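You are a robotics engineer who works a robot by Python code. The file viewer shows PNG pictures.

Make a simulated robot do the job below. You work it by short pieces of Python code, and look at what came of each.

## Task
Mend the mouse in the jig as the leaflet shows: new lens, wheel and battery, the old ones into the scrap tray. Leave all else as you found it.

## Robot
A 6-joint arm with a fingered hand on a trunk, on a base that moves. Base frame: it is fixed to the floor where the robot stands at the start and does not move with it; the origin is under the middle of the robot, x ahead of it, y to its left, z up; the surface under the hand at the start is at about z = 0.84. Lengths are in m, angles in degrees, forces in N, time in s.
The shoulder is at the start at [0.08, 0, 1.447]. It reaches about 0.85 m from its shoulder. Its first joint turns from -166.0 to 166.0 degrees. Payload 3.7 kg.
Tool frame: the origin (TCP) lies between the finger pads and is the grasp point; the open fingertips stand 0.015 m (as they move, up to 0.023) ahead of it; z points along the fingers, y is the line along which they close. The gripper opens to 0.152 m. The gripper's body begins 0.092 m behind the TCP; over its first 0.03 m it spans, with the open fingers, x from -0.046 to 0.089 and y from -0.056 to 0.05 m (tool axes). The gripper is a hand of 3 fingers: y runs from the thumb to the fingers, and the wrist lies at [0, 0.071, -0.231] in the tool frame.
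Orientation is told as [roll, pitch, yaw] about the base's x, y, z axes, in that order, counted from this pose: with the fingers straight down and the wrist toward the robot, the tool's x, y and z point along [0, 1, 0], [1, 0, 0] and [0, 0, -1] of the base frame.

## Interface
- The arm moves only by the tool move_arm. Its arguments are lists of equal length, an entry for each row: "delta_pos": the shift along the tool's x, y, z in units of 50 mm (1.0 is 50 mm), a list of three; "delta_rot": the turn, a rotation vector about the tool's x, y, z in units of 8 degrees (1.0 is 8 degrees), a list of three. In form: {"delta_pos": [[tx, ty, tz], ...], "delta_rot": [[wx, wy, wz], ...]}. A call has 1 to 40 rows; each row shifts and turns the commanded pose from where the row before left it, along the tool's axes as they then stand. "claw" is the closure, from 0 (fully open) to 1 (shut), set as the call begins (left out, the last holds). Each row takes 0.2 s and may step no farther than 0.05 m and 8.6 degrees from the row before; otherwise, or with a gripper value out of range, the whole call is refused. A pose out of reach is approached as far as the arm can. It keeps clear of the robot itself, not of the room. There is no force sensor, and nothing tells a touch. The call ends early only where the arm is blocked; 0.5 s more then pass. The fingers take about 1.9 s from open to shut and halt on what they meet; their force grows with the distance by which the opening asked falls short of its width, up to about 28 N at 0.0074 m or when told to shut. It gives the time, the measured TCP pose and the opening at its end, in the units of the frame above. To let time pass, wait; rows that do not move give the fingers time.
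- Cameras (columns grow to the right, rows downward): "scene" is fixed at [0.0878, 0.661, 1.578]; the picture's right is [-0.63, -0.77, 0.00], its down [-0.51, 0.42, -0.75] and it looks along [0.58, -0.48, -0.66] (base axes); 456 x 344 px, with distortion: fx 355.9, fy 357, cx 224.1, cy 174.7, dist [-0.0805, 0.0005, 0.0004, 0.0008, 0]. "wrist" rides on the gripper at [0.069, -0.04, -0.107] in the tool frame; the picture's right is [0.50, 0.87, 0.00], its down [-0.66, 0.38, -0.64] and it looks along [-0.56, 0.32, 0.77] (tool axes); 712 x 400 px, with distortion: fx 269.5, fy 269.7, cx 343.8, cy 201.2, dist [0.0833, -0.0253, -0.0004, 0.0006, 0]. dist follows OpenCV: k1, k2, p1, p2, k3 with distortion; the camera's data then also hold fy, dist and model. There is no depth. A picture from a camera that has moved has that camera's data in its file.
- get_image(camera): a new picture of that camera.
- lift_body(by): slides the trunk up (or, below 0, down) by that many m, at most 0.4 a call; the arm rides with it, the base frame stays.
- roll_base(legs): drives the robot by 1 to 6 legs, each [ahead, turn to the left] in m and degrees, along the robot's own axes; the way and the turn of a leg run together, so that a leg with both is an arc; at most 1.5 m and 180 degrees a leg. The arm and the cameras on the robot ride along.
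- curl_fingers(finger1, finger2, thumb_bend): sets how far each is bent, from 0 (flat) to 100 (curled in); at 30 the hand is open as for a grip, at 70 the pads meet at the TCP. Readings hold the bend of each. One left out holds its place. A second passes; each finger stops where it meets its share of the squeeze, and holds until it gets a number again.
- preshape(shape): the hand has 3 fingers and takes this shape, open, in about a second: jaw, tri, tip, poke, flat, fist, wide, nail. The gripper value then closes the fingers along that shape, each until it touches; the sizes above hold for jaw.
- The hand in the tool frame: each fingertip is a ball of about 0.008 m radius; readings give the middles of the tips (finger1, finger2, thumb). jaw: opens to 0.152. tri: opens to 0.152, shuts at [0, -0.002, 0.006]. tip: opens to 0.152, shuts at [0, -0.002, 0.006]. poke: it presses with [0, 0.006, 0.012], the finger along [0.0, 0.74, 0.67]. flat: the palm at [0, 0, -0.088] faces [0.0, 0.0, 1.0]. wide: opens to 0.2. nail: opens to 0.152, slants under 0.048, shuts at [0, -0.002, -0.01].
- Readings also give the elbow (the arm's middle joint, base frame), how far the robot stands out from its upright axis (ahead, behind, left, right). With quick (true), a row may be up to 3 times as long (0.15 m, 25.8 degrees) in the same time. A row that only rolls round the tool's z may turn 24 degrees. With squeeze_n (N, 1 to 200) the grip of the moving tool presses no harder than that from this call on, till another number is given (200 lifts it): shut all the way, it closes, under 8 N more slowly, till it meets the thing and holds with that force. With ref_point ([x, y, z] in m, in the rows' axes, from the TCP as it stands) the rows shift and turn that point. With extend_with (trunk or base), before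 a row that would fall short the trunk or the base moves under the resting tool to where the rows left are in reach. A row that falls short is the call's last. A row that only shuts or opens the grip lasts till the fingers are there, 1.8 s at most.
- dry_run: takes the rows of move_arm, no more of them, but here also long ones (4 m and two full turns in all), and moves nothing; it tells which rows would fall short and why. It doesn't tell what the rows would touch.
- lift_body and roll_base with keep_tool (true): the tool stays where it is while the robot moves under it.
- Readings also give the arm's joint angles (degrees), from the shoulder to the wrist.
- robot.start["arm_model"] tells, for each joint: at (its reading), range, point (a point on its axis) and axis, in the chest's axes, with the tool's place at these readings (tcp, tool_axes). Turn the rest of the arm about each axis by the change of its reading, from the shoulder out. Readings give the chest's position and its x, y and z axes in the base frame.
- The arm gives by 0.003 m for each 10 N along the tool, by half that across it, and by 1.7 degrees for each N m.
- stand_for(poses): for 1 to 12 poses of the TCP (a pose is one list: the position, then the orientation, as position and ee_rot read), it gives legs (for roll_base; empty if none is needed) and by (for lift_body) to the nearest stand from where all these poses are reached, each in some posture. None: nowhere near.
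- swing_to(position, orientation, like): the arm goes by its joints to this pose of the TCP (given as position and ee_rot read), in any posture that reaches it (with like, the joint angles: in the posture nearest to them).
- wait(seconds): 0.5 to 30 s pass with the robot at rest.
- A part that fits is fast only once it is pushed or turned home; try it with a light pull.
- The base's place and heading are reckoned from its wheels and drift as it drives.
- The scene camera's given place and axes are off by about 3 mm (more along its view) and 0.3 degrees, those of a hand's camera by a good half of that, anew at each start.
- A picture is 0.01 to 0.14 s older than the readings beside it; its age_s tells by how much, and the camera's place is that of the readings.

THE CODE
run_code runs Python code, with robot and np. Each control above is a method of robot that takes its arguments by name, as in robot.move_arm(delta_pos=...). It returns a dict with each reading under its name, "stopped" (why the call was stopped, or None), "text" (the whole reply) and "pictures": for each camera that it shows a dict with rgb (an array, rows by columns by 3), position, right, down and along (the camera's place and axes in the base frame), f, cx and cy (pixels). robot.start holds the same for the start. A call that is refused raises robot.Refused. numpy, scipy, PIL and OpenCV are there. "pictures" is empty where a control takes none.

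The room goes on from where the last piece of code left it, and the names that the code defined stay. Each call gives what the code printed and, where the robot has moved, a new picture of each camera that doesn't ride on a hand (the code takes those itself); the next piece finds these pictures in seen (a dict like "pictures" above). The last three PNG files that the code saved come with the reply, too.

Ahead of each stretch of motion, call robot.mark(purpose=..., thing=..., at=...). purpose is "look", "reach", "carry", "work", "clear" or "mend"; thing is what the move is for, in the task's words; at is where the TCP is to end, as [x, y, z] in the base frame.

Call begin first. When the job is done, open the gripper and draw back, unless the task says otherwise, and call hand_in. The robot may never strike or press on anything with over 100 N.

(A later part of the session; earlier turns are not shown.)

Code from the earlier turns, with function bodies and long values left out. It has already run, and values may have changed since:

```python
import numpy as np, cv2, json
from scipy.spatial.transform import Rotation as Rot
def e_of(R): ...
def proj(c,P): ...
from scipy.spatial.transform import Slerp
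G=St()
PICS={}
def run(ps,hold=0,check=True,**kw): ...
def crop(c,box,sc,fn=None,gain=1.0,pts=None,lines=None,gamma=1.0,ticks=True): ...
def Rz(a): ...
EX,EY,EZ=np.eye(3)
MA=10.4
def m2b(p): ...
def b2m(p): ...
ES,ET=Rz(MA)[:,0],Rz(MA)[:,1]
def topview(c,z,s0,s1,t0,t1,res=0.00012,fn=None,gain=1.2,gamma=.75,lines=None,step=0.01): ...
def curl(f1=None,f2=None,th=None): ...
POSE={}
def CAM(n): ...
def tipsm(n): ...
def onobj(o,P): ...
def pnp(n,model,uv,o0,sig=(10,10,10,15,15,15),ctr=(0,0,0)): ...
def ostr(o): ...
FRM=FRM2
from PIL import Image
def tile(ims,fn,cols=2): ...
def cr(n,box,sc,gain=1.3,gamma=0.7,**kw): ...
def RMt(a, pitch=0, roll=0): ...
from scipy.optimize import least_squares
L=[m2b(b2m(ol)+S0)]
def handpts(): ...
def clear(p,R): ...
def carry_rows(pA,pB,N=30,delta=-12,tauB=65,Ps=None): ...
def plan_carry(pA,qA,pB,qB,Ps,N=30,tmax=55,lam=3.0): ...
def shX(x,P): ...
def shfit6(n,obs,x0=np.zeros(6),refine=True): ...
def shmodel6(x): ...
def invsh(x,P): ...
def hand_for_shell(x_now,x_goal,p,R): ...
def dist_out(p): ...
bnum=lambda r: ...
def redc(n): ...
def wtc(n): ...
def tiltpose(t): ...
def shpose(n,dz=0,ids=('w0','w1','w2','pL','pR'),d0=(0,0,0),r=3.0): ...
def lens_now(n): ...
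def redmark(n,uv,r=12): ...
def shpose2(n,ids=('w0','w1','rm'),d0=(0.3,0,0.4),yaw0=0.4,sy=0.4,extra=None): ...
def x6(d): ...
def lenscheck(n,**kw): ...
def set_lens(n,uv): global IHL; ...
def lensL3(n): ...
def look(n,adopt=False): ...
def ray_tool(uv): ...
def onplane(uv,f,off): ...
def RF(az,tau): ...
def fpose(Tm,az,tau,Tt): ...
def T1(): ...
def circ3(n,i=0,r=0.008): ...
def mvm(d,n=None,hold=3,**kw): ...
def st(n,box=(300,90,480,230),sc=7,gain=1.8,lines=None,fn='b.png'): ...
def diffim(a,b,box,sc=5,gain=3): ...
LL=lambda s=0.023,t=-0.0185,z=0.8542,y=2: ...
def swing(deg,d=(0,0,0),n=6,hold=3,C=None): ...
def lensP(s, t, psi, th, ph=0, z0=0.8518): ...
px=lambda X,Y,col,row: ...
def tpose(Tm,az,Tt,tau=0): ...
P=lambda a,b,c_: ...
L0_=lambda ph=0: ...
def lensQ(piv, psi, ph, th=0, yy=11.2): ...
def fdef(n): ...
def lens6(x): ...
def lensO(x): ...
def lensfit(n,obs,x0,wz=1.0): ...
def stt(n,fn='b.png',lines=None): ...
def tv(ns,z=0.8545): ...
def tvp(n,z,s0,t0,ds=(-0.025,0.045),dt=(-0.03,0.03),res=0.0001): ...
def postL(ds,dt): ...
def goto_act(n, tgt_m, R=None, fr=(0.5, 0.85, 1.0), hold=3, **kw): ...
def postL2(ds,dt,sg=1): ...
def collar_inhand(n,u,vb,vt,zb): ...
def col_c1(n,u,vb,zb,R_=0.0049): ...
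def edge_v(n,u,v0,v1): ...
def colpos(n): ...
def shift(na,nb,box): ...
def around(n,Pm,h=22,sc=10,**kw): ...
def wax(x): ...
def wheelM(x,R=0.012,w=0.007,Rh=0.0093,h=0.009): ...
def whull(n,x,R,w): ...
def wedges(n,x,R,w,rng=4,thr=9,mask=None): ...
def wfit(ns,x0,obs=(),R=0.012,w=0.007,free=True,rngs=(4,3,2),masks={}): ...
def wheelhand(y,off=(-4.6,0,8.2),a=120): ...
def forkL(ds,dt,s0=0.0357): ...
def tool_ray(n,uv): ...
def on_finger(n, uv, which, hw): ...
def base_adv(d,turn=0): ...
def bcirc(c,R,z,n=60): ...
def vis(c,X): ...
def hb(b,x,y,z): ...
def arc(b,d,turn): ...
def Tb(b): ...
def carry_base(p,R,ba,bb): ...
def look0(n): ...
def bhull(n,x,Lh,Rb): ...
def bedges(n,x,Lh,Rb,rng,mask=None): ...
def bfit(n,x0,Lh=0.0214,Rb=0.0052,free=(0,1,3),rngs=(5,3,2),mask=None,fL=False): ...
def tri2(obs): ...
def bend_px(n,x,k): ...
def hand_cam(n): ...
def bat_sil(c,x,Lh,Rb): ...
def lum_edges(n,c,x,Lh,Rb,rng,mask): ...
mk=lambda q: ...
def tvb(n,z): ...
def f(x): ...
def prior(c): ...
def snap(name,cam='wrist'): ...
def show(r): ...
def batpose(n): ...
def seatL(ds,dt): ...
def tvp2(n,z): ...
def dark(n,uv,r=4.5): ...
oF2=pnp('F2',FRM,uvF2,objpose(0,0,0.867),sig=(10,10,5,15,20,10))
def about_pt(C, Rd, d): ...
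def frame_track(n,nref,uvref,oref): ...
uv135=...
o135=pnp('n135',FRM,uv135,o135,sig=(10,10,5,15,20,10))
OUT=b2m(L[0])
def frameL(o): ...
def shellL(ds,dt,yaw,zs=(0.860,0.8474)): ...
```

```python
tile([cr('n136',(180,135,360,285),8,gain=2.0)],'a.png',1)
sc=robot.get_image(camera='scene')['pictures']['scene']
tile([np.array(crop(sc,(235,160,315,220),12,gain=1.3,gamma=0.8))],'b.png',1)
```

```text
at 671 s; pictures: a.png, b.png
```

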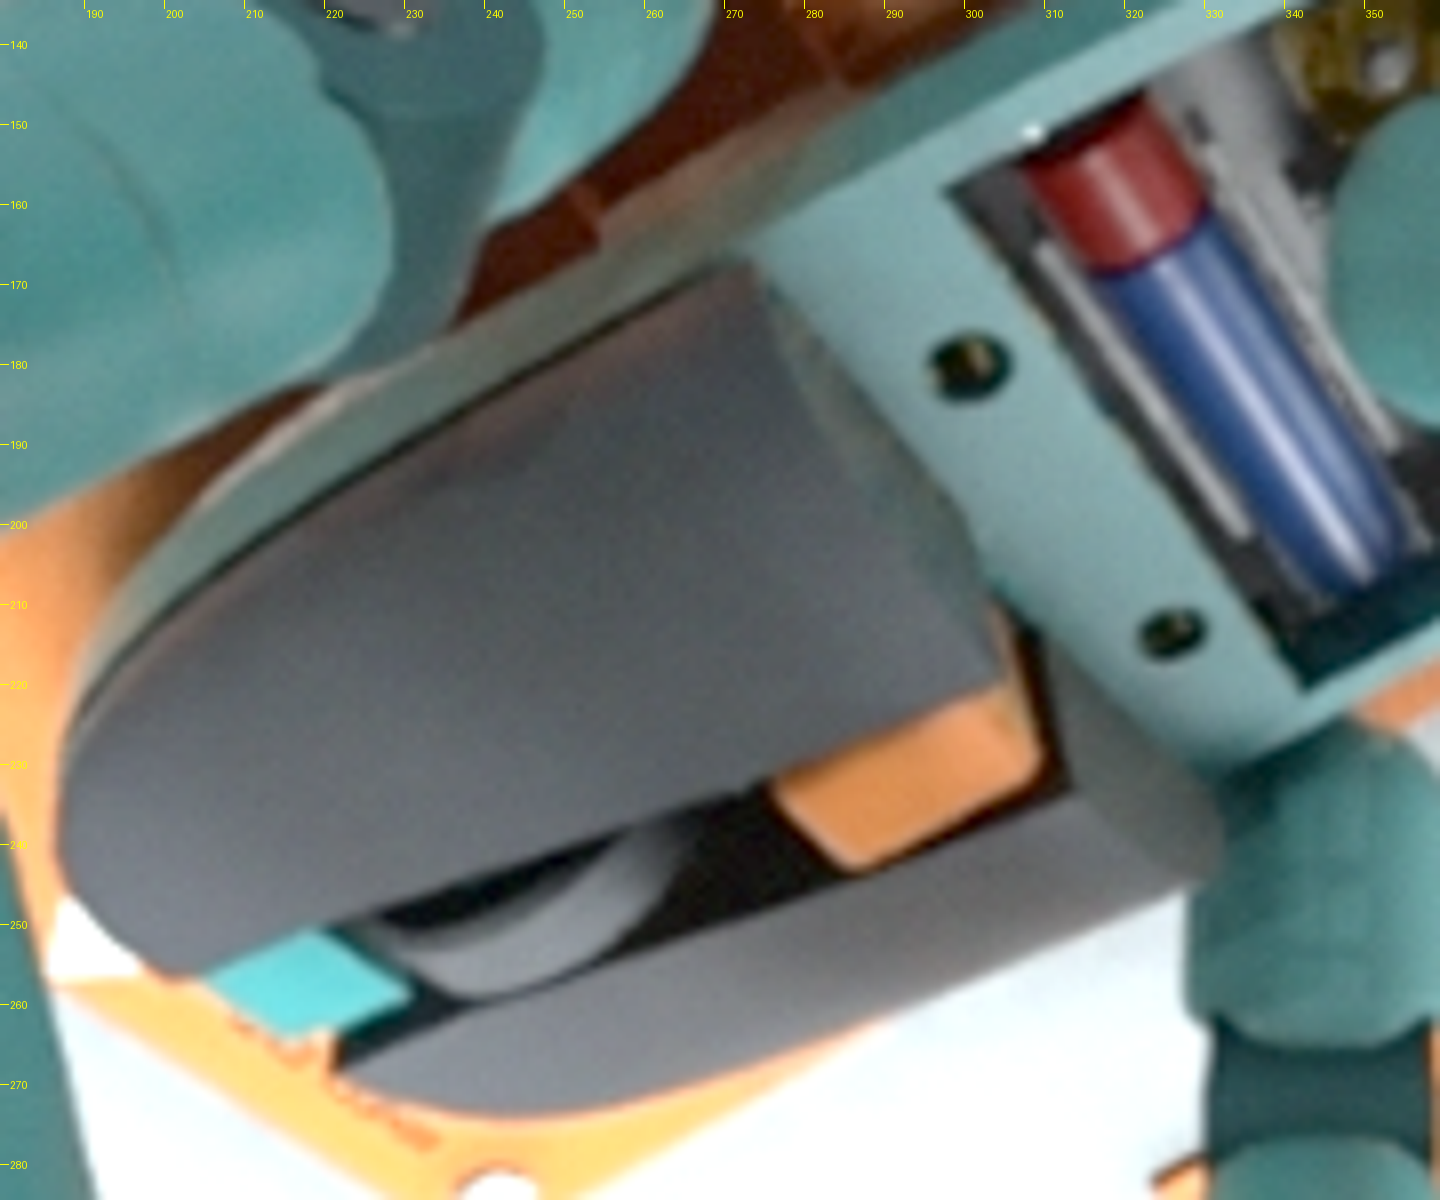

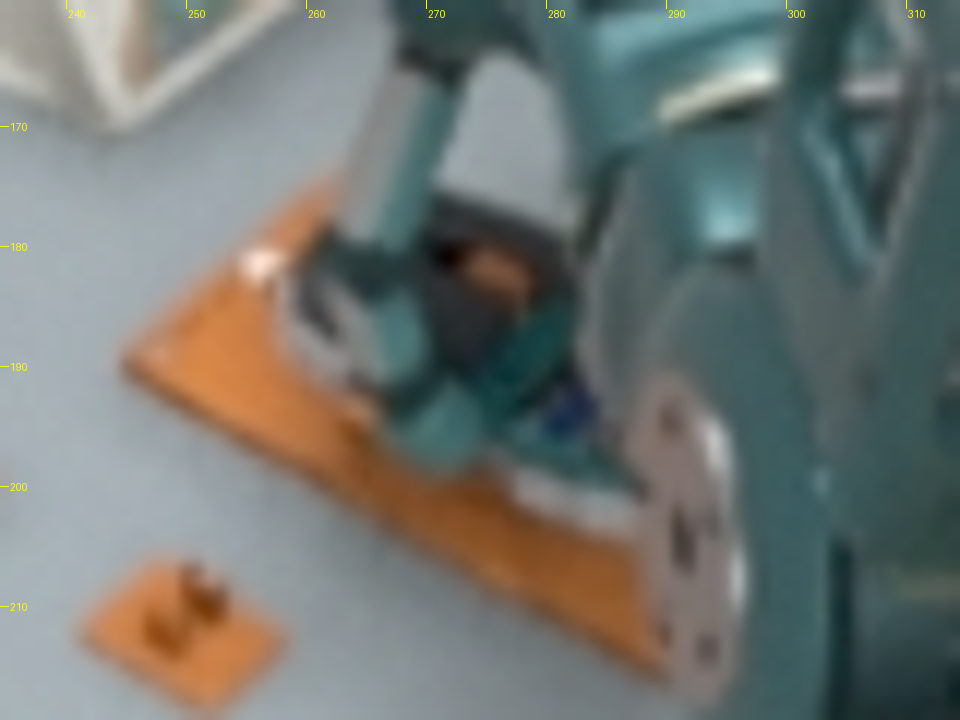

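```python
r=robot.wait(seconds=0.5);G.last=r;show(r)
c=look('n137')
print([shift('n136','n137',b_) for b_ in ((290,172,335,220),(274,222,312,246),(204,245,234,268),(312,150,335,175))])
uv137={'hR':dark('n137',(300.6,180.4)),'hL':dark('n137',(326,213.6),3.8),'cR':(297.2,158.2),'cL':(342.6,220.8),'dFR':(275.6,232.8),'dFL':(286.4,244),'nRR':(219,250.2),'nRL':(231.2,259),'nFR':(204.5,256.2),'nFL':(216,264.8)}
o137=pnp('n137',FRM,uv137,o135,sig=(10,10,5,15,20,10))
tile([cr('n137',(180,95,415,290),6,gain=1.8,lines=frameL(o137)[:1]+shellL(-0.3,-0.3,-0.4)+seatL(-0.3,-0.3))],'a.png',1)
```

```text
t 673.8 m [-25.3  -8.8 876.5] rot [ 11.2 -11.5 122.8] w 0.039 q [67.7, -0.9, 0.0, 100.1, -16.5, -73.8, -168.2] chest 1.448 stopped None
  err mm (s,t,z) [-0.6 -0.2 -1.2] deg [ 0.07 -0.27 -0.02] tips r [ 8.7 47.2 49.3] z [4.8 6.2 7.1] bend [70.0, 49.0, 49.0]
n137 {'jFL': array([ 0. , -1.9]), 'jRR': array([-0.1, -3.4]), 'r1': array([-0.5, -1.3])}
 located n137 corr [ 0.4  1.2  0.5  0.2 -0.2 -0. ] cost 5.8 mouse frame [-0.0254 -0.0071  0.8766] rot [ 11.07 -11.48 122.85] off G [-0.9  1.2 -1.1]
[(np.float64(0.5), np.float64(0.5), 0.99), (np.float64(0.625), np.float64(0.75), 0.99), (np.float64(0.5), np.float64(0.625), 1.0), (np.float64(0.75), np.float64(0.5), 0.98)]
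pnp n137 res px 1.4400000000000002 sd [0.19 0.41 0.52 0.51 0.34 0.24] pose [-0.0023 -0.0031  0.867 ] [-3.16  1.39  0.37]
at 674 s; pictures: scene, a.png
```

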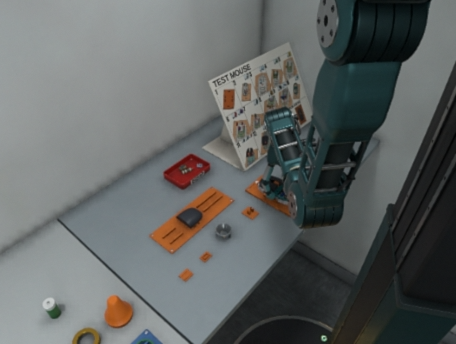

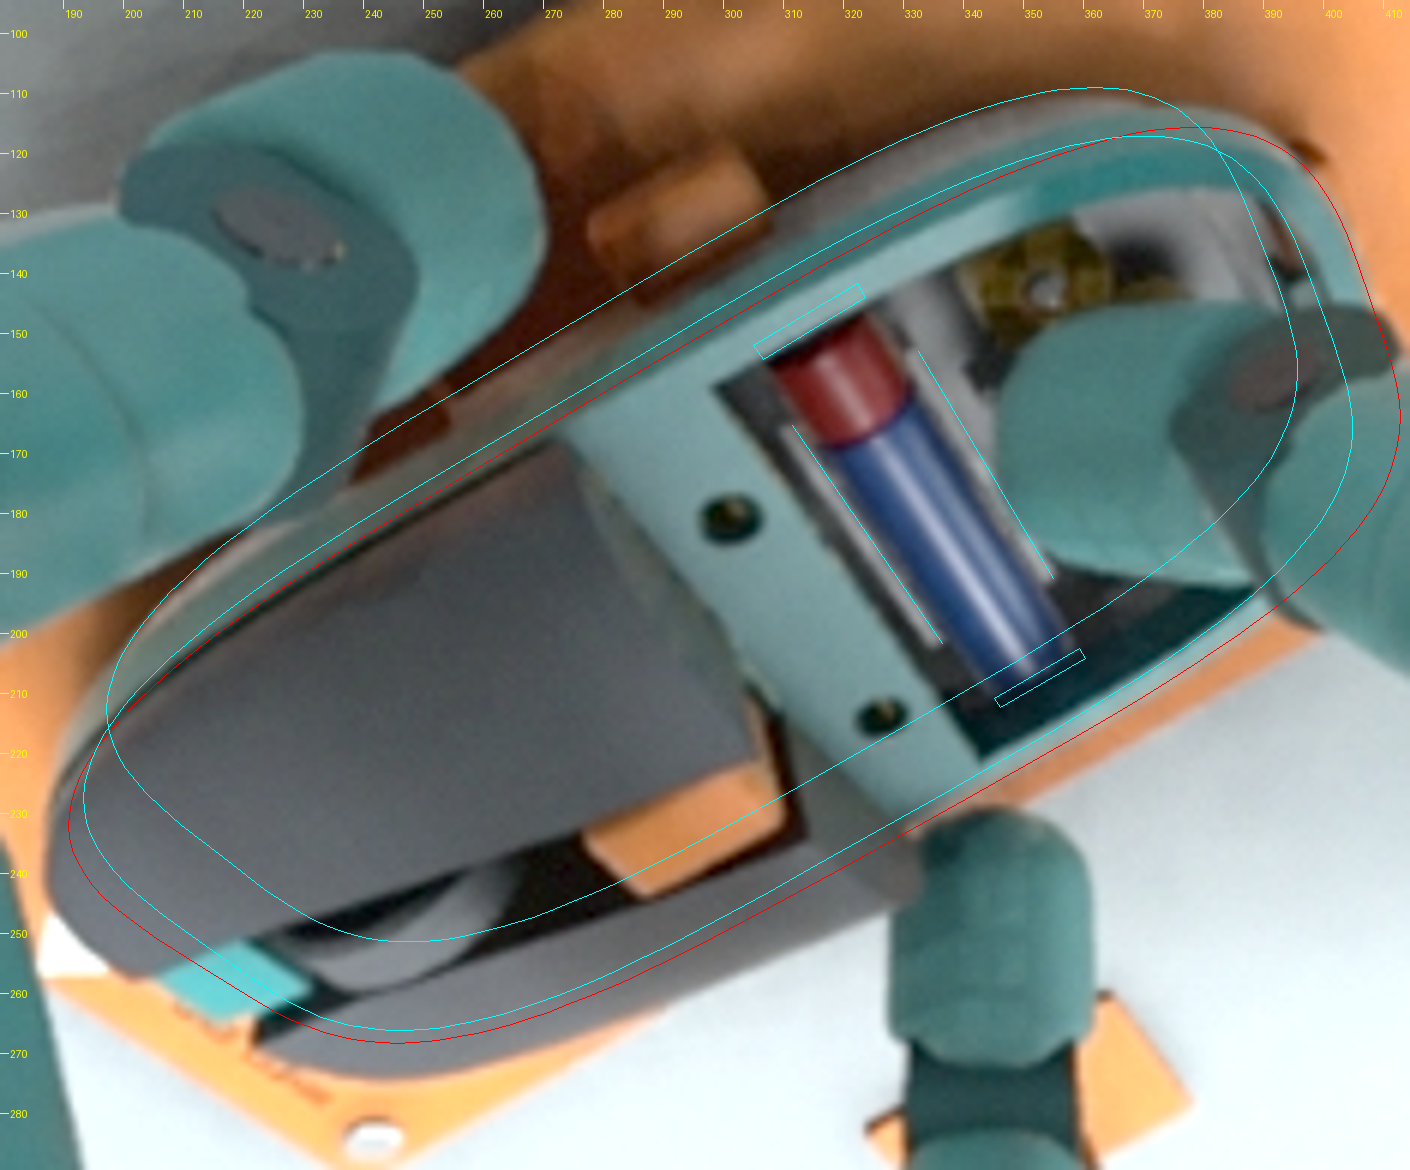

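```python
def tvf(n,z): return np.array(topview(CAM(n),z,-0.068,0.068,-0.04,0.04,res=0.00014,gain=1.8,step=0.01))
tile([tvf('F2',0.867),tvf('n137',0.867),tvf('F0',0.867)],'a.png',3)
cN=CAM('n137')
for X in ((0.058,0.005,0.870),(0.0,0.02,0.867)):
    u0=proj(cN,[m2b(X)])[0];print(u0.round(1),[(proj(cN,[m2b(X)+d*1e-3])[0]-u0).round(2).tolist() for d in (ES,ET,EZ)])
```

```text
[219.9 270.8] [[-1.57, 0.91], [1.32, 0.88], [-0.18, 1.43]]
[323.1 230.5] [[-1.47, 0.85], [0.81, 0.99], [0.35, 1.13]]
at 674 s; pictures: a.png
```

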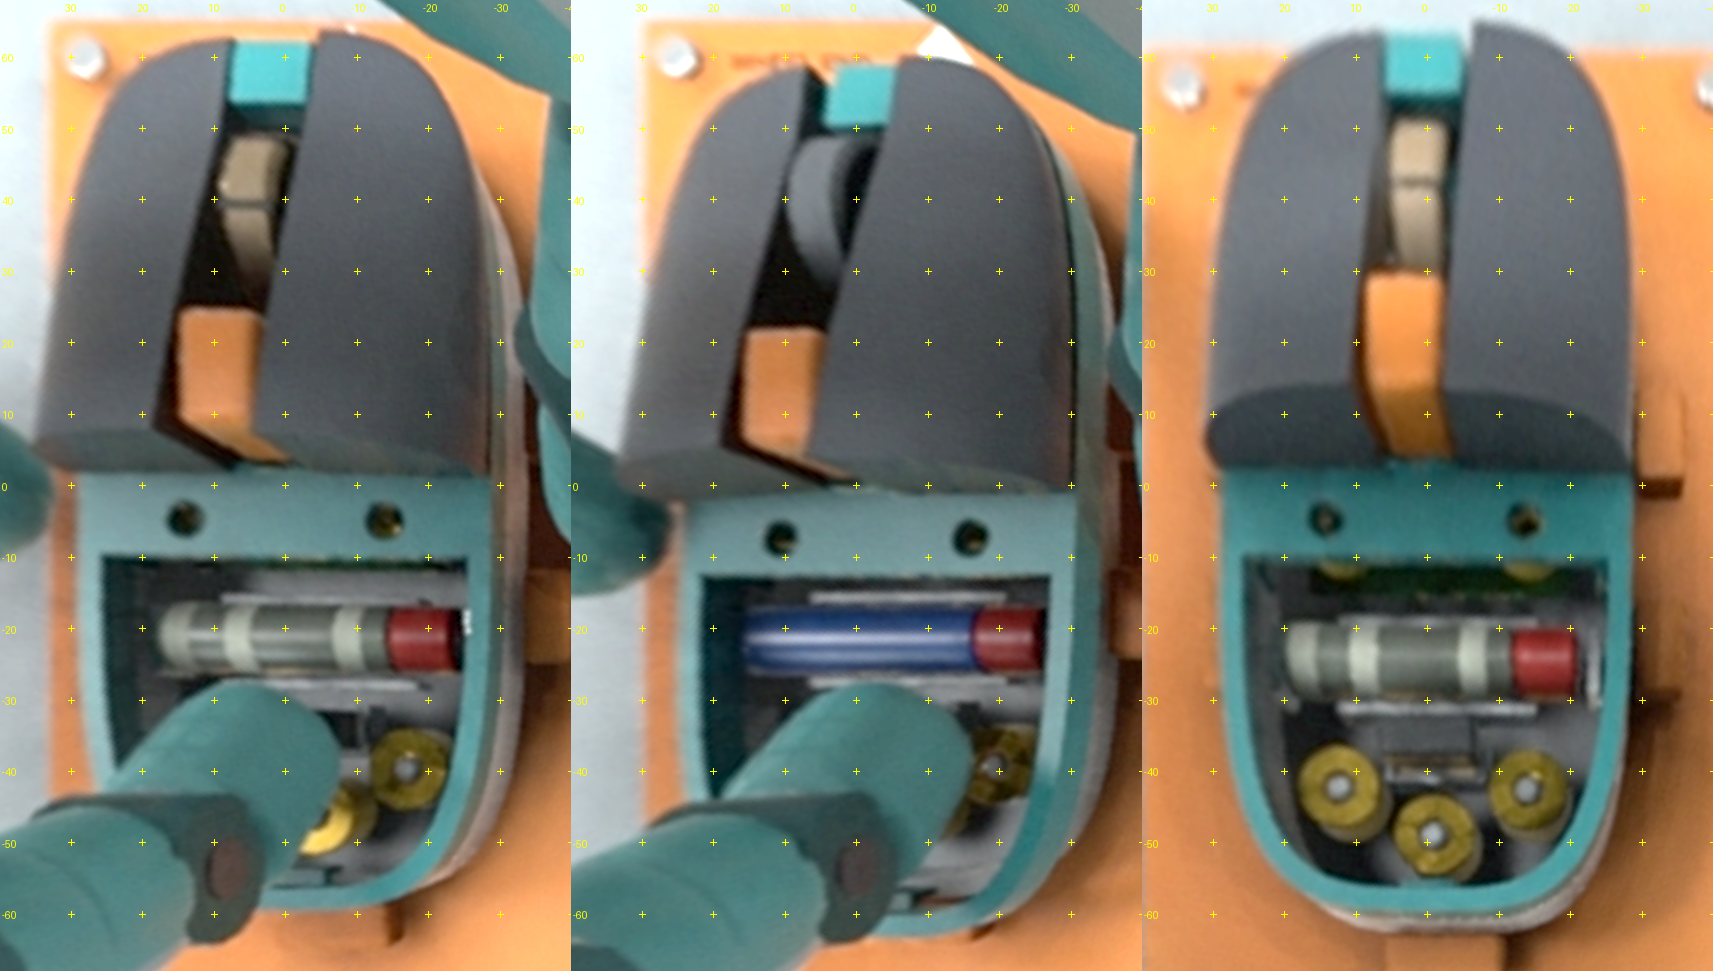

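```python
Rn=RMt(120.6,13,-1.0)
Mt=np.array([-0.866*0.0403/2,(0.5*0.0403-0.0403)/2,0.0063])
pn=m2b((-0.0060,-0.0036,0.8677))-Rn@Mt;print(b2m(pn),b2m(POSE['n137'][0]))
robot.mark(purpose='mend',thing='frame',at=list(pn))
d=pn-POSE['n137'][0];Rc_=Rn@POSE['n137'][1].T@G.R;sl=Slerp([0,1],Rot.from_matrix([G.R,Rc_]));p0=G.p.copy()
run([(p0+d*k+j*EZ,sl(k).as_matrix()) for k,j in ((0.3,0.001),(0.7,0.001),(1,0))],hold=3)
c=look('n138');print((tipsm('n138')*1e3).round(1))
tile([cr('n138',(180,95,415,290),6,gain=1.8)],'a.png',1)
```

```text
[-0.0242 -0.0037  0.8784] [-0.0254 -0.0071  0.8766]
t 675.5 m [-22.9  -3.9 878. ] rot [ 11.8  -5.7 119.9] w 0.0397 q [64.6, -4.2, 0.0, 103.1, -22.1, -70.4, -161.0] chest 1.448 stopped None
  err mm (s,t,z) [ 0.6  1.2 -1.5] deg [ 0.04 -0.35 -0.18] tips r [ 9.9 47.2 49.3] z [5.9 6.2 7.1] bend [69.0, 49.0, 49.0]
n138 {'jFL': array([-0.7, -0.8]), 'jRR': array([-0.4, -2.4]), 'r1': array([-1.1, -0.5])}
 located n138 corr [-0.   1.  -0.   0.1  0.1  0.8] cost 4.0 mouse frame [-0.0234 -0.0032  0.8783] rot [ 11.8   -5.72 120.05] off G [-0.2  1.8 -1.1]
[[-34.4  -3.9 874.8]
 [ -2.8  37.9 866.4]
 [ -0.6 -45.9 866.6]]
at 676 s; pictures: scene, a.png
```

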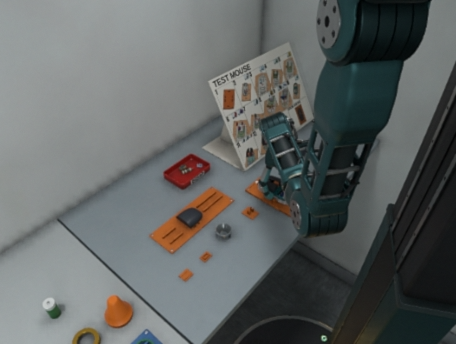

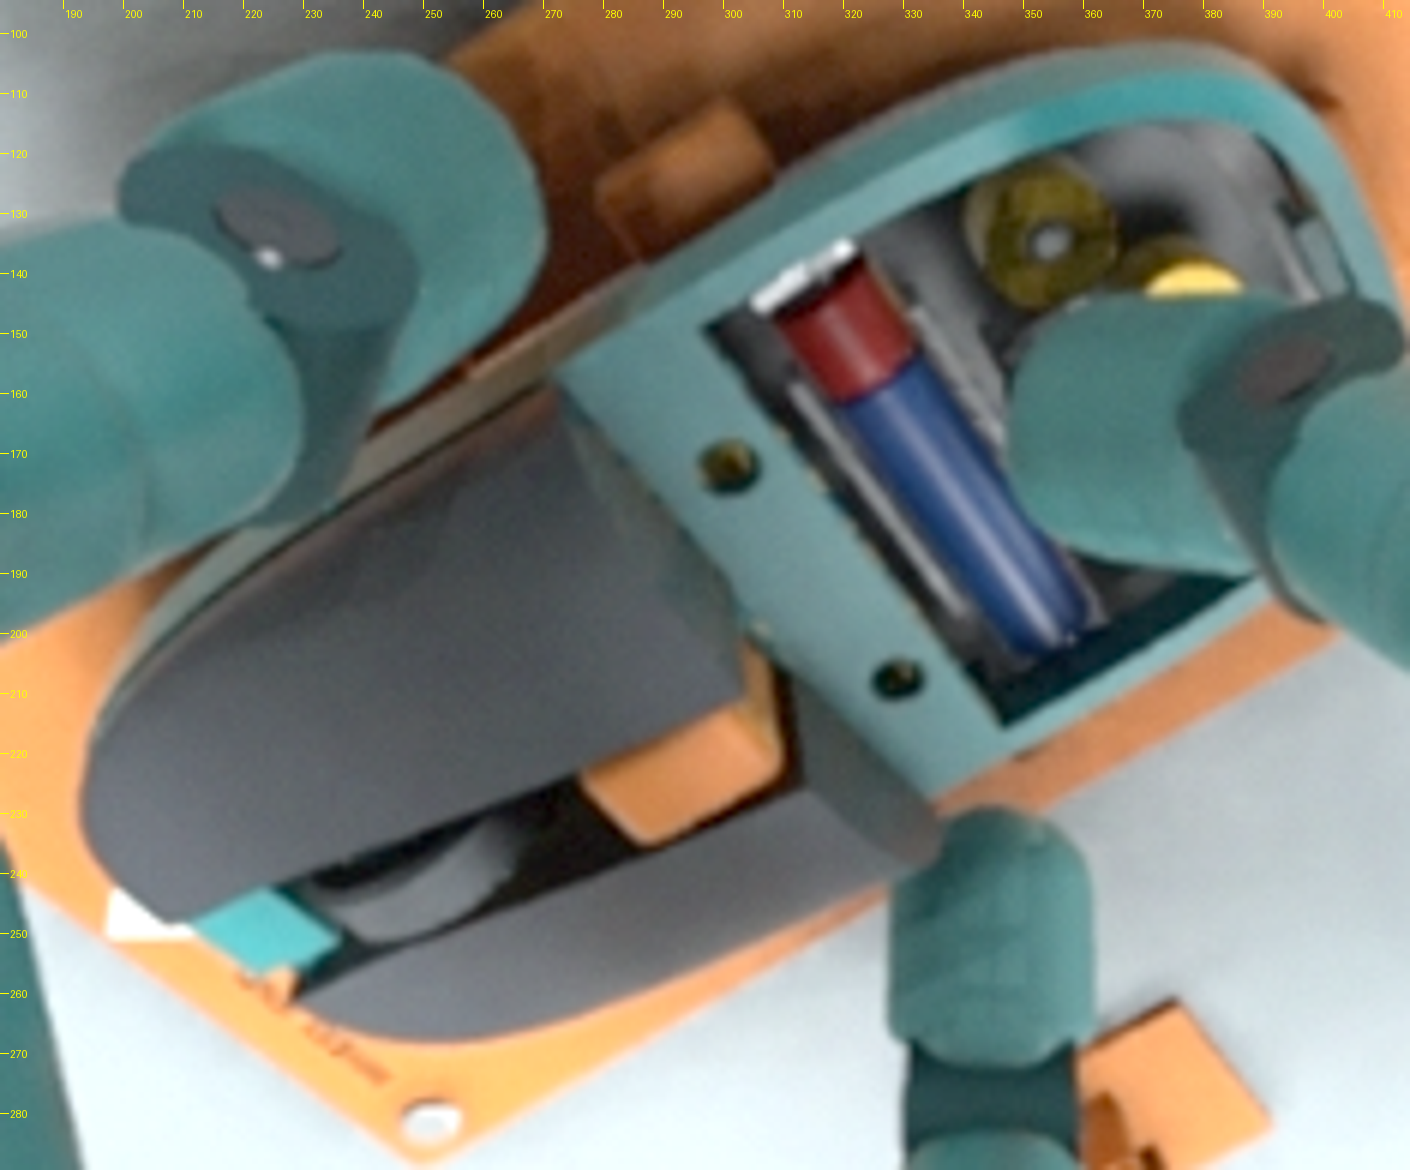

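```python
def pnpm(obs,o0,sig=(10,10,5,15,20,10)):
    def un(x): R=o0[1]@Rot.from_rotvec(np.radians(x[3:])).as_matrix();return o0[0]+o0[1]@(x[:3]*1e-3),R
    f=lambda x:np.r_[np.concatenate([((proj(CAM(n),onobj(un(x),[FRM[k] for k in uv]))-np.array([uv[k] for k in uv]))/0.4).ravel() for n,uv in obs.items()]),x/np.array(sig)]
    s_=least_squares(f,np.zeros(6),loss='soft_l1',f_scale=2);o=un(s_.x);print('res',(s_.fun[:-6]*0.4).round(1).reshape(-1,2).tolist());print(ostr(o));return o
uv137b={k:np.array(v)+(0 if k[0]=='h' else 0.55) for k,v in uv137.items() if k not in ('nRR','nFR')}
uv138={'hR':dark('n138',(301,172.2)),'hL':dark('n138',(329,207.4),3.8),'cR':(296,149),'cL':(346.7,215.8),'dFR':(275.6,223.4),'dFL':(287.4,236),'nRL':(236.5,251),'nFL':(222.8,257.8)}
o138=pnpm({'n137':uv137b,'n138':uv138},o137)
print('band left',(b2m(onobj(o138,[[-0.004,0.0287,0],[-0.004,0.0287,-0.007]]))*1e3).round(1),'right',(b2m(onobj(o138,[[-0.004,-0.0287,0],[-0.004,-0.0287,-0.007]]))*1e3).round(1))
```

```text
res [[-0.3, 0.1], [-0.1, 0.0], [0.4, 0.1], [0.3, 0.1], [0.4, 0.1], [-0.5, -0.4], [-0.2, -0.8], [-0.2, 0.3], [-0.6, -0.3], [-0.2, -0.1], [0.1, 0.0], [0.4, 0.1], [0.5, 0.4], [-0.4, -0.4], [0.2, 0.2], [0.1, 0.2]]
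(array([-0.0026, -0.0035,  0.8679]), array([-3.75,  1.74,  0.05]))
band left [[ -6.7  25.1 866.1]
 [ -6.9  24.7 859.1]] right [[ -6.6 -32.1 869.9]
 [ -6.8 -32.6 862.9]]
at 676 s; pictures: none, as the robot has not moved
```

```python
r=curl(73,56,53.3)
c=look('n139');print((tipsm('n139')*1e3).round(1))
print([shift('n138','n139',b_) for b_ in ((290,164,338,214),(274,212,312,238),(210,238,240,262),(312,143,335,168))])
tile([cr('n139',(180,95,415,290),6,gain=1.8)],'a.png',1)
```

```text
t 680.2 m [-26.9  -3.  878.9] rot [ 11.8  -5.9 120. ] w 0.03 q [64.9, -4.4, 0.0, 103.4, -21.9, -70.6, -161.3] chest 1.4471 stopped None
  err mm (s,t,z) [-3.4  2.1 -0.6] deg [ 0.21 -0.25 -0.08] tips r [ 5.9 39.3 42. ] z [4.3 7.5 6. ] bend [71.0, 54.0, 52.0]
[(71.0, np.float64(0.0059), 0.0043), (54.0, np.float64(0.0393), 0.0075), (52.0, np.float64(0.042), 0.006)]
n139 {'jFL': array([ 0. , -1.1]), 'jRR': array([ 0.3, -2.5]), 'r1': array([-0.3, -0.7])}
 located n139 corr [ 0.4  0.8  0.1  0.  -0.1  0.2] cost 3.1 mouse frame [-0.0263 -0.0027  0.8788] rot [ 11.75  -5.9  119.99] off G [-3.2  1.8 -0.7]
[[-33.   -3.1 875.9]
 [ -9.5  31.4 866.6]
 [ -6.9 -39.  868.6]]
[(np.float64(-4.375), np.float64(2.0), 0.93), (np.float64(-3.375), np.float64(3.125), 0.99), (np.float64(-3.875), np.float64(4.5), 0.94), (np.float64(-6.0), np.float64(1.375), 0.89)]
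at 680 s; pictures: scene, a.png
```

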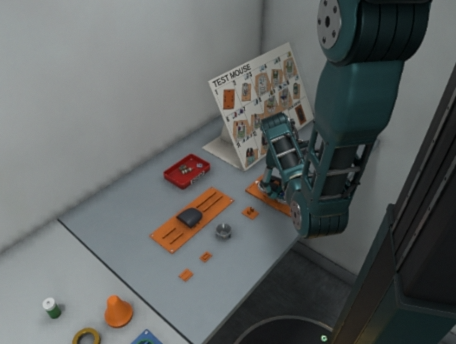

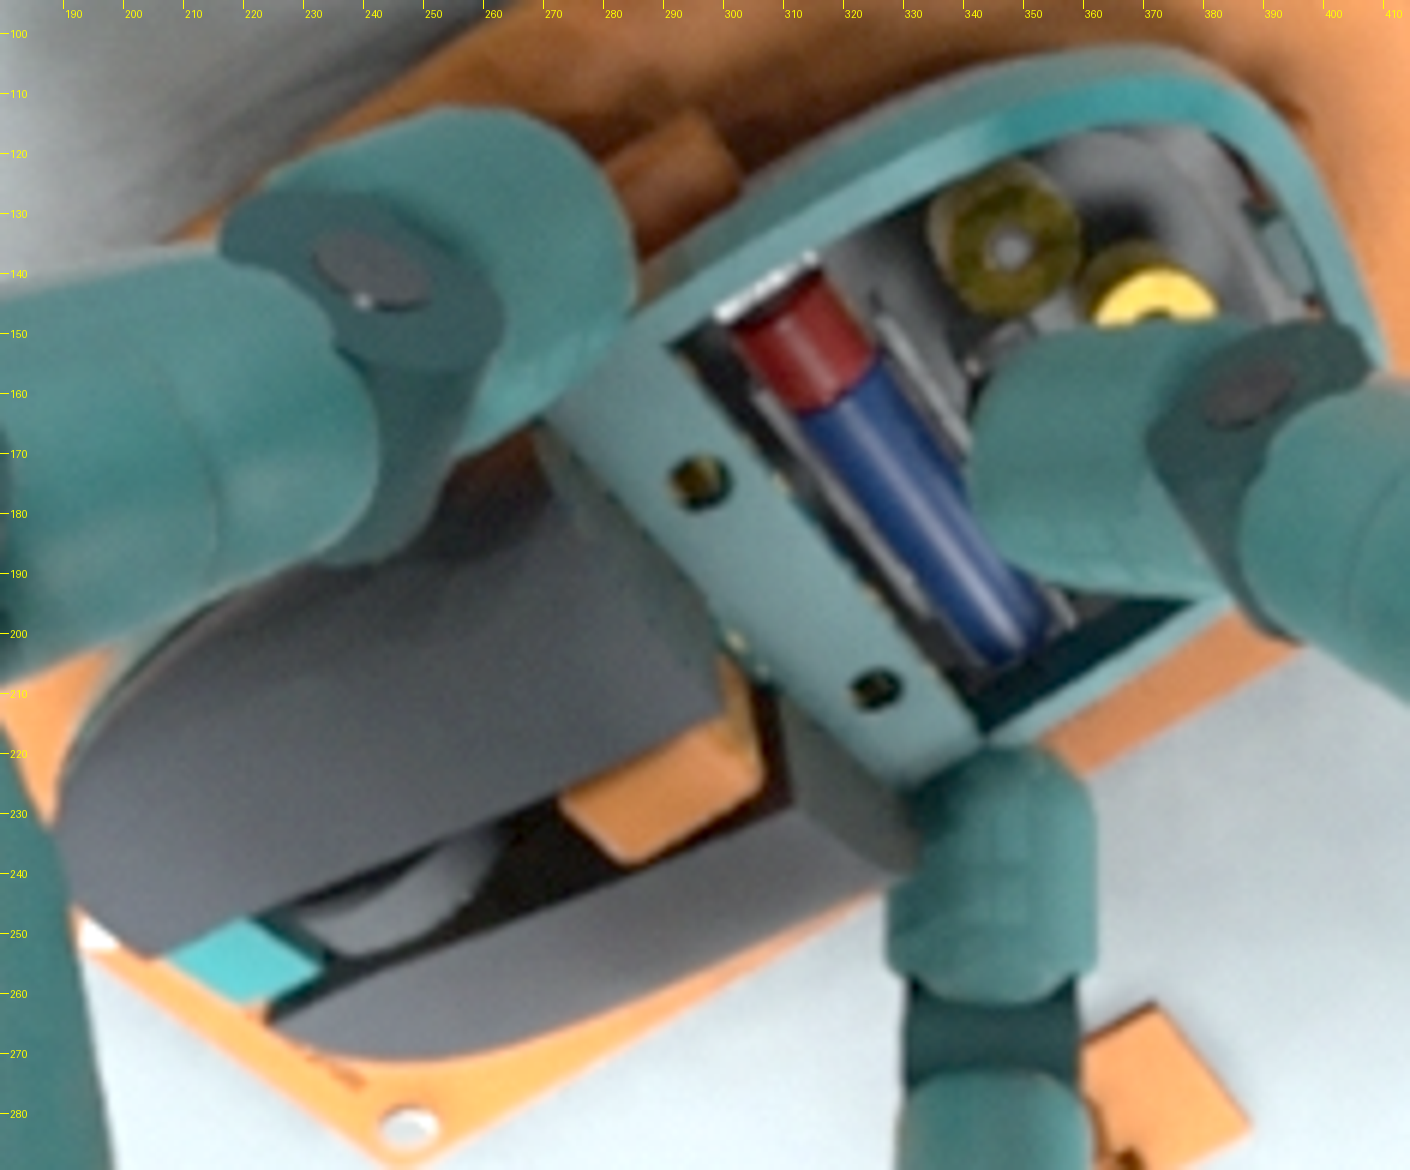

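```python
look('n140')
a=cr('n140',(170,110,400,310),5)
Image.fromarray(a).save('a.png')
Image.fromarray(PICS['n140']['rgb']).save('b.png')
uv139=dict(hR=(296,174.7),hL=(325.5,209.2),cR=(290.3,152),cL=(343.3,217),dFR=(272,227),dFL=(284.5,239),nRR=(220,247),nRL=(233.7,255.5),nFR=(206.5,254),nFL=(220,262.5))
uv139['hR']=dark('n140',uv139['hR']);uv139['hL']=dark('n140',uv139['hL'],3.8)
print(uv139)
o140=pnp('n140',FRM,uv139,o138,sig=(10,10,5,15,20,10))
print(ostr(o138))
print(tipsm('n140')*1e3, b2m(POSE['n140'][0])*1e3, b2m(G.p)*1e3)
```

```text
n140 {'jFL': array([ 0., -1.]), 'jRR': array([ 0.3, -2.5]), 'r1': array([-0.3, -0.7])}
 located n140 corr [ 0.4  0.8  0.1  0.  -0.1  0.2] cost 3.1 mouse frame [-0.0263 -0.0027  0.8788] rot [ 11.75  -5.9  119.99] off G [-3.2  1.8 -0.7]
{'hR': array([296.3241, 175.2561]), 'hL': array([325.6599, 209.5338]), 'cR': (290.3, 152), 'cL': (343.3, 217), 'dFR': (272, 227), 'dFL': (284.5, 239), 'nRR': (220, 247), 'nRL': (233.7, 255.5), 'nFR': (206.5, 254), 'nFL': (220, 262.5)}
pnp n140 res px 1.04 sd [0.23 0.32 0.5  0.51 0.38 0.2 ] pose [-0.003  -0.003   0.8683] [-4.15  0.21  1.15]
(array([-0.0026, -0.0035,  0.8679]), array([-3.75,  1.74,  0.05]))
[[-32.9725  -3.0981 875.9162]
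 [ -9.451   31.4297 866.641 ]
 [ -6.8639 -39.0461 868.6309]] [-26.3004  -2.723  878.7732] [-23.5142  -5.0831 879.4937]
at 680 s; pictures: a.png, b.png
```

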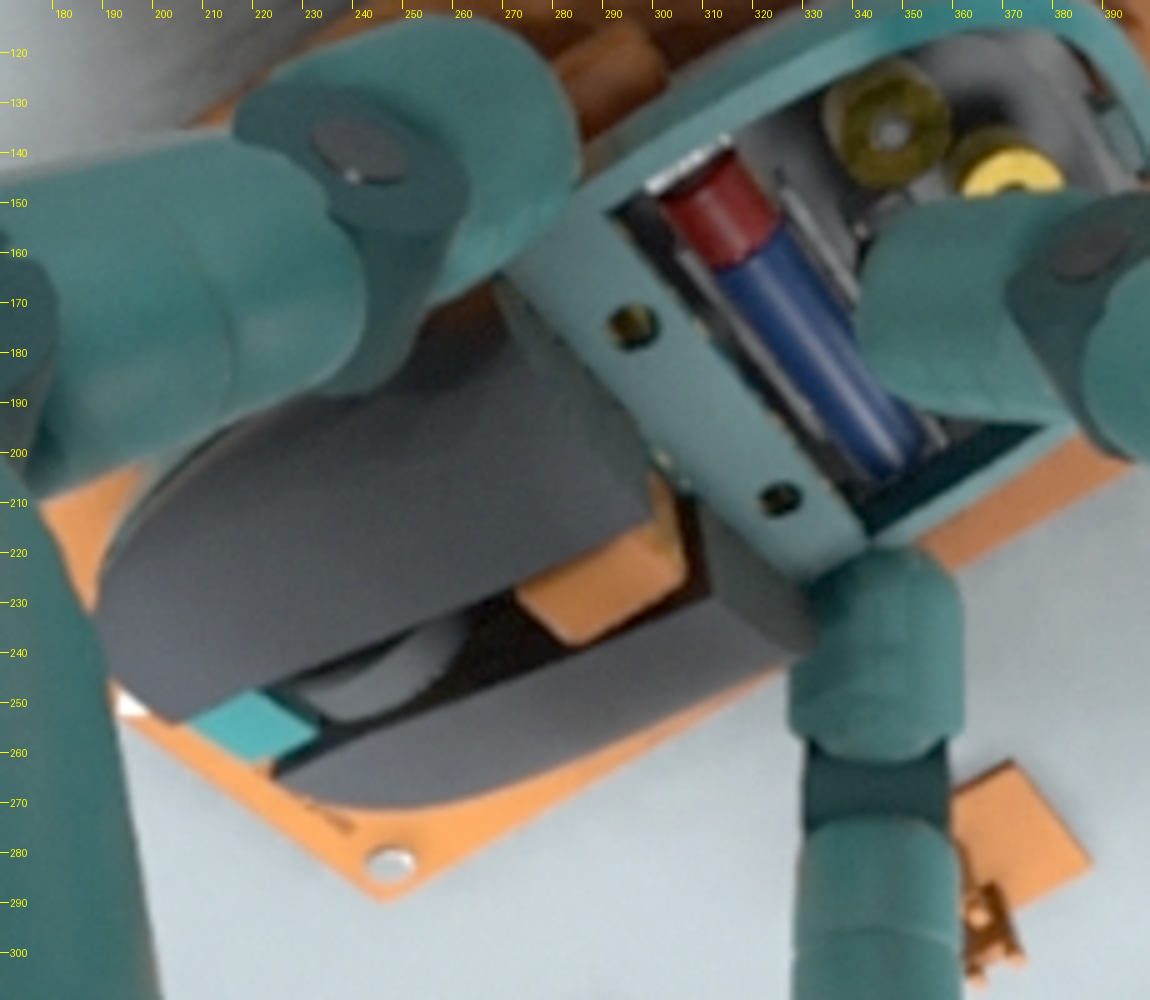

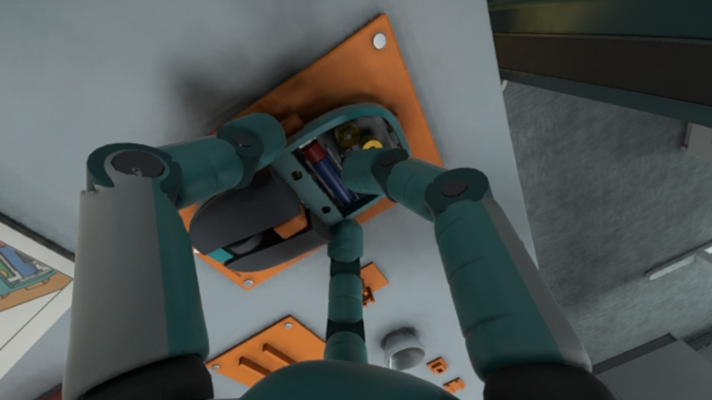

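```python
robot.mark(purpose='mend',thing='frame',at=[float(x) for x in P(-2,4,4)])
r=run([(P(-1.5,1.2,0),G.R),(P(-2.8,2.2,0.3),G.R),(P(-2.8,2.8,1.5),G.R),(P(-2.5,3.3,3),G.R),(P(-2.3,3.8,4),G.R)],hold=3)
look('n141')
a=cr('n141',(170,110,400,310),5)
Image.fromarray(a).save('a.png')
o141,uv141=frame_track('n141','n140',uv139,o140)
print(tipsm('n141')*1e3)
```

```text
t 682.2 m [-26.2   1.6 882.4] rot [ 11.9  -5.7 120. ] w 0.0265 q [64.3, -4.8, 0.0, 104.6, -22.1, -71.3, -161.1] chest 1.4463 stopped None
  err mm (s,t,z) [-0.4  2.8 -1.1] deg [-0.01 -0.26 -0.07] tips r [ 2.4 39.7 40.3] z [2.2 7.4 7.9] bend [73.0, 53.0, 55.0]
n141 {'jFL': array([ 1.4, -1.8]), 'jRR': array([ 1.2, -0.9]), 'r1': array([ 0.6, -1.5])}
 located n141 corr [ 0.8  0.   0.9  0.5 -0.8  0.4] cost 4.8 mouse frame [-0.0257  0.0002  0.8821] rot [ 11.76  -5.73 120.07] off G [-0.1  1.5 -1.4]
shifts {'h': [-0.5, -6.0, 0.98], 'd': [2.75, -3.5, 0.99], 'n': [2.38, -4.25, 0.99]} [ 2.11 -2.32]
pnp n141 res px 1.08 sd [0.2  0.32 0.48 0.54 0.39 0.24] pose [-0.0038 -0.      0.8702] [-4.75  0.86  0.9 ]
[[-28.48     0.2592 880.5118]
 [ -9.0393  34.9079 870.0533]
 [ -6.9327 -34.3921 870.2993]]
at 682 s; pictures: scene, a.png
```

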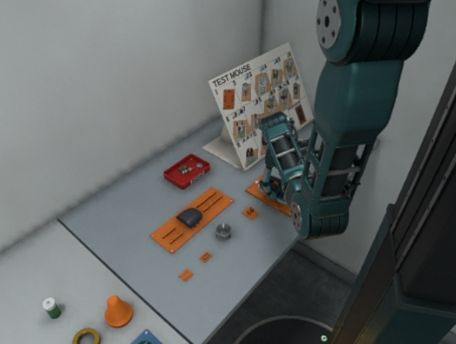

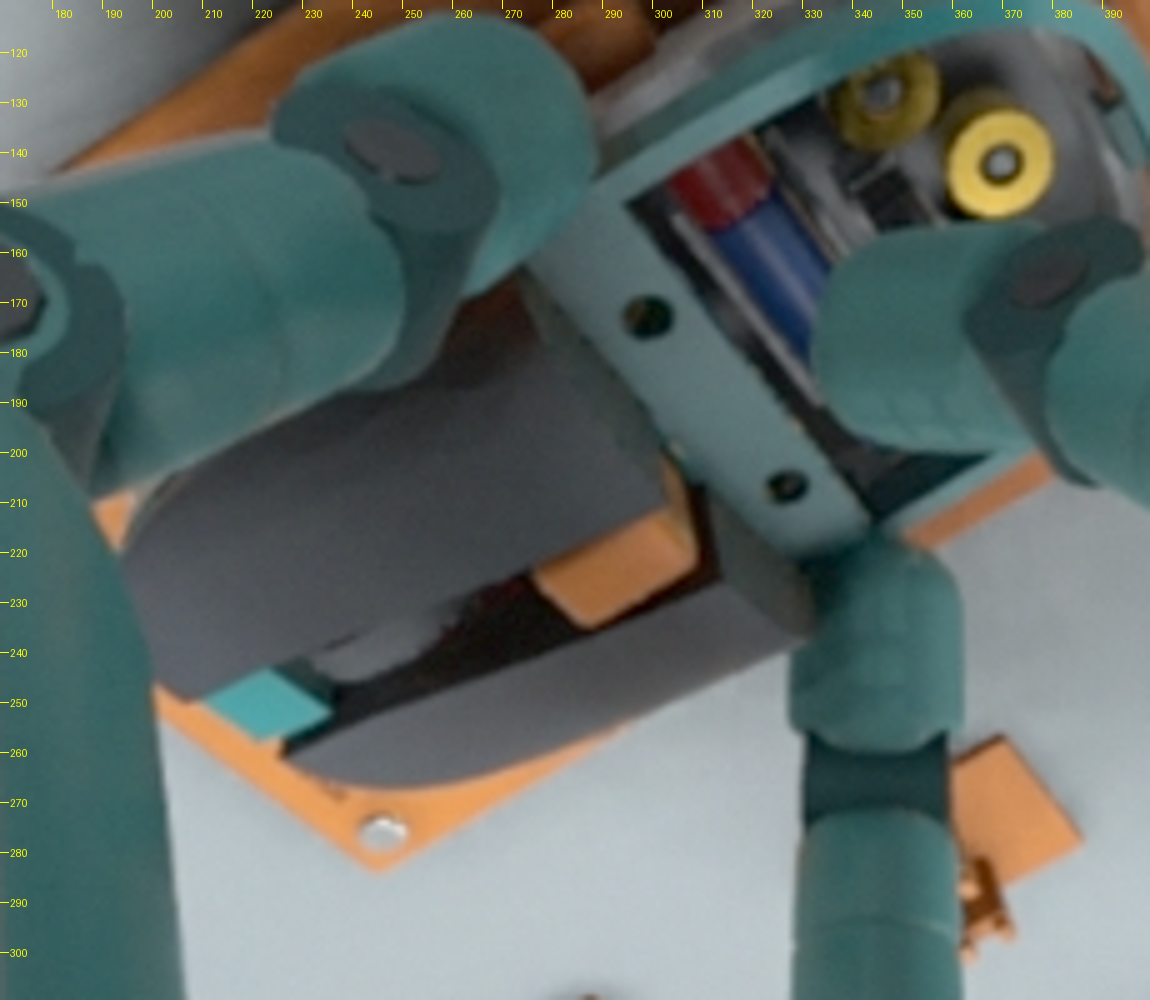

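```python
print([k for k in PICS if k.startswith('n1') and len(k)==4 and int(k[1:])>=120])
for k in ['n130','n131','n132','n133','n134','n135','n136','n137','n138']:
    if k in POSE: print(k,(b2m(POSE[k][0])*1e3).round(1),(e_of(POSE[k][1])-[0,0,MA]).round(1))
ims=[cr(k,(180,105,410,290),3) for k in ['n132','n134','n135','n141']]
Image.fromarray(np.vstack([np.hstack(ims[:2]),np.hstack(ims[2:])])).save('a.png')
```

```text
['n120', 'n121', 'n122', 'n123', 'n124', 'n125', 'n126', 'n127', 'n128', 'n129', 'n130', 'n131', 'n132', 'n133', 'n134', 'n135', 'n136', 'n137', 'n138', 'n139', 'n140', 'n141']
n130 [ 86.  147.7 866.5] [ 11.   -7.2 122. ]
n131 [ 85.  148.2 879. ] [ 11.3  -7.  121.9]
n132 [-26.1  -5.7 897.5] [ 10.9 -11.1 122.8]
n133 [-24.4  -5.9 882.9] [ 10.6 -12.  122.9]
n134 [-25.1  -6.7 878.7] [ 10.6 -12.  122.9]
n135 [-25.4  -6.4 876.1] [ 11.1 -11.5 122.8]
n136 [-25.6  -7.1 877. ] [ 11.1 -11.5 122.8]
n137 [-25.4  -7.1 876.6] [ 11.1 -11.5 122.8]
n138 [-23.4  -3.2 878.3] [ 11.8  -5.7 120.1]
at 682 s; pictures: a.png
```

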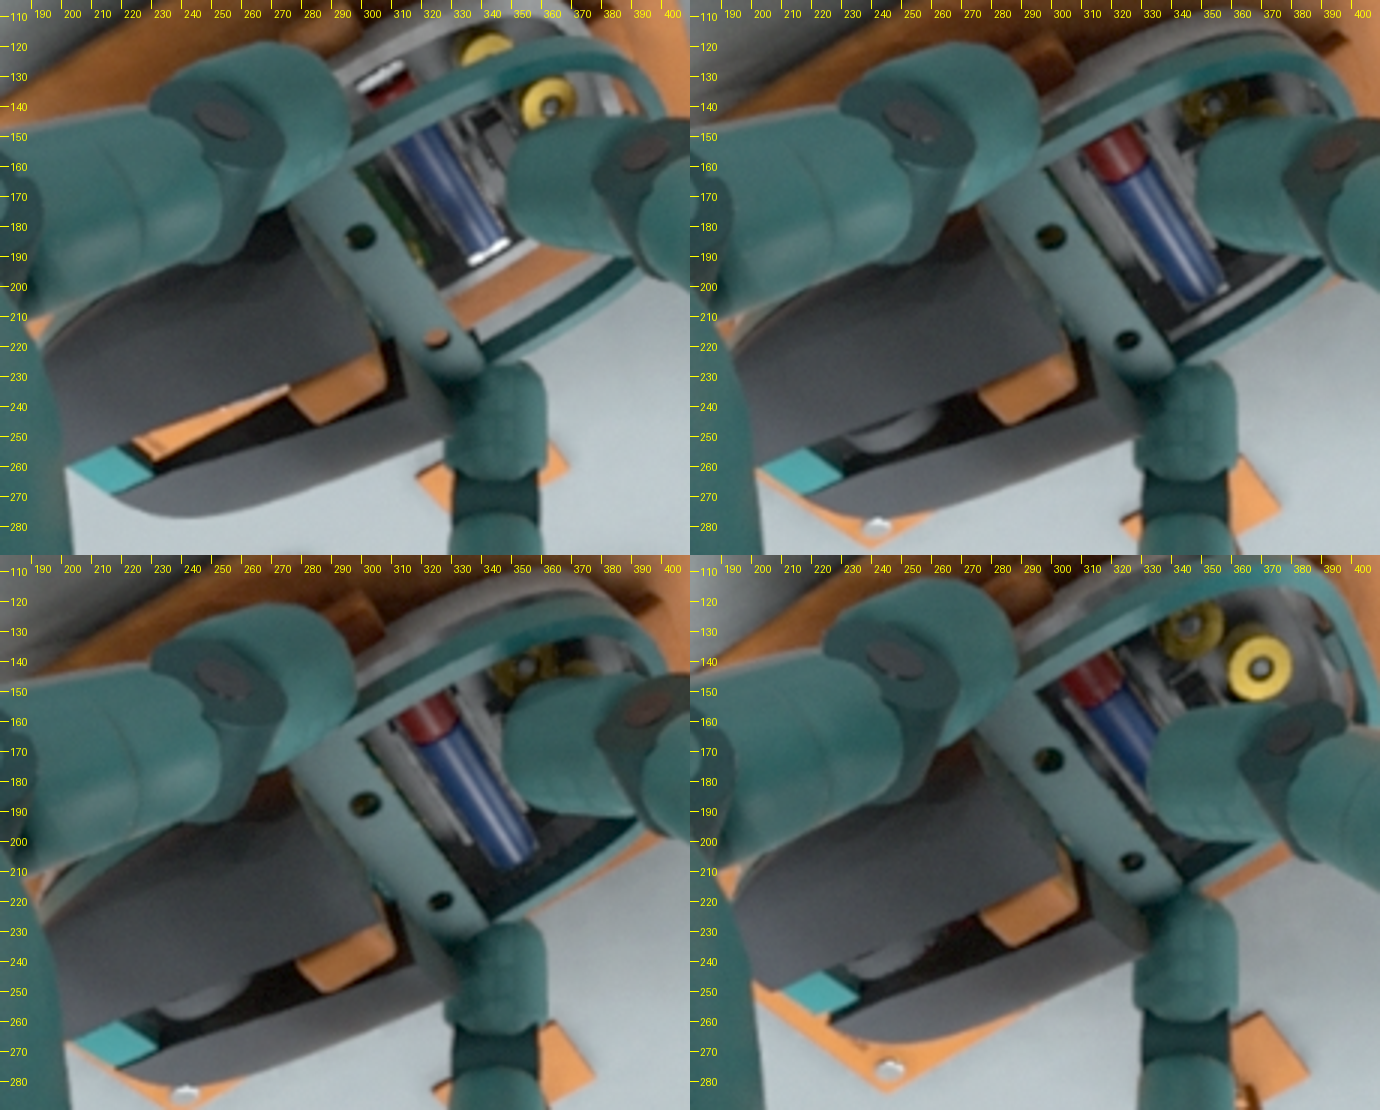

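View /tmp/none.png

```text
The path /tmp/none.png does not exist. Please provide a valid path.
```

```python
import os
print(os.getcwd())
for f in ['l0','l2','l4','l4f','l6','l6b','l8','l8f','s11','st']:
    print(f,Image.open(f+'.png').size)
Image.open('l8f.png').save('a.png')
Image.open('s11.png').save('b.png')
Image.fromarray(cr('F2',(170,110,450,330),4)).save('c.png')
```

```text
/workdir/runs/start0
l0 (910, 770)
l2 (1600, 600)
l4 (1360, 1760)
l4f (1424, 800)
l6 (1500, 750)
l6b (1540, 660)
l8 (1440, 1020)
l8f (1424, 800)
s11 (1920, 660)
st (1500, 562)
at 682 s; pictures: a.png, b.png, c.png
```

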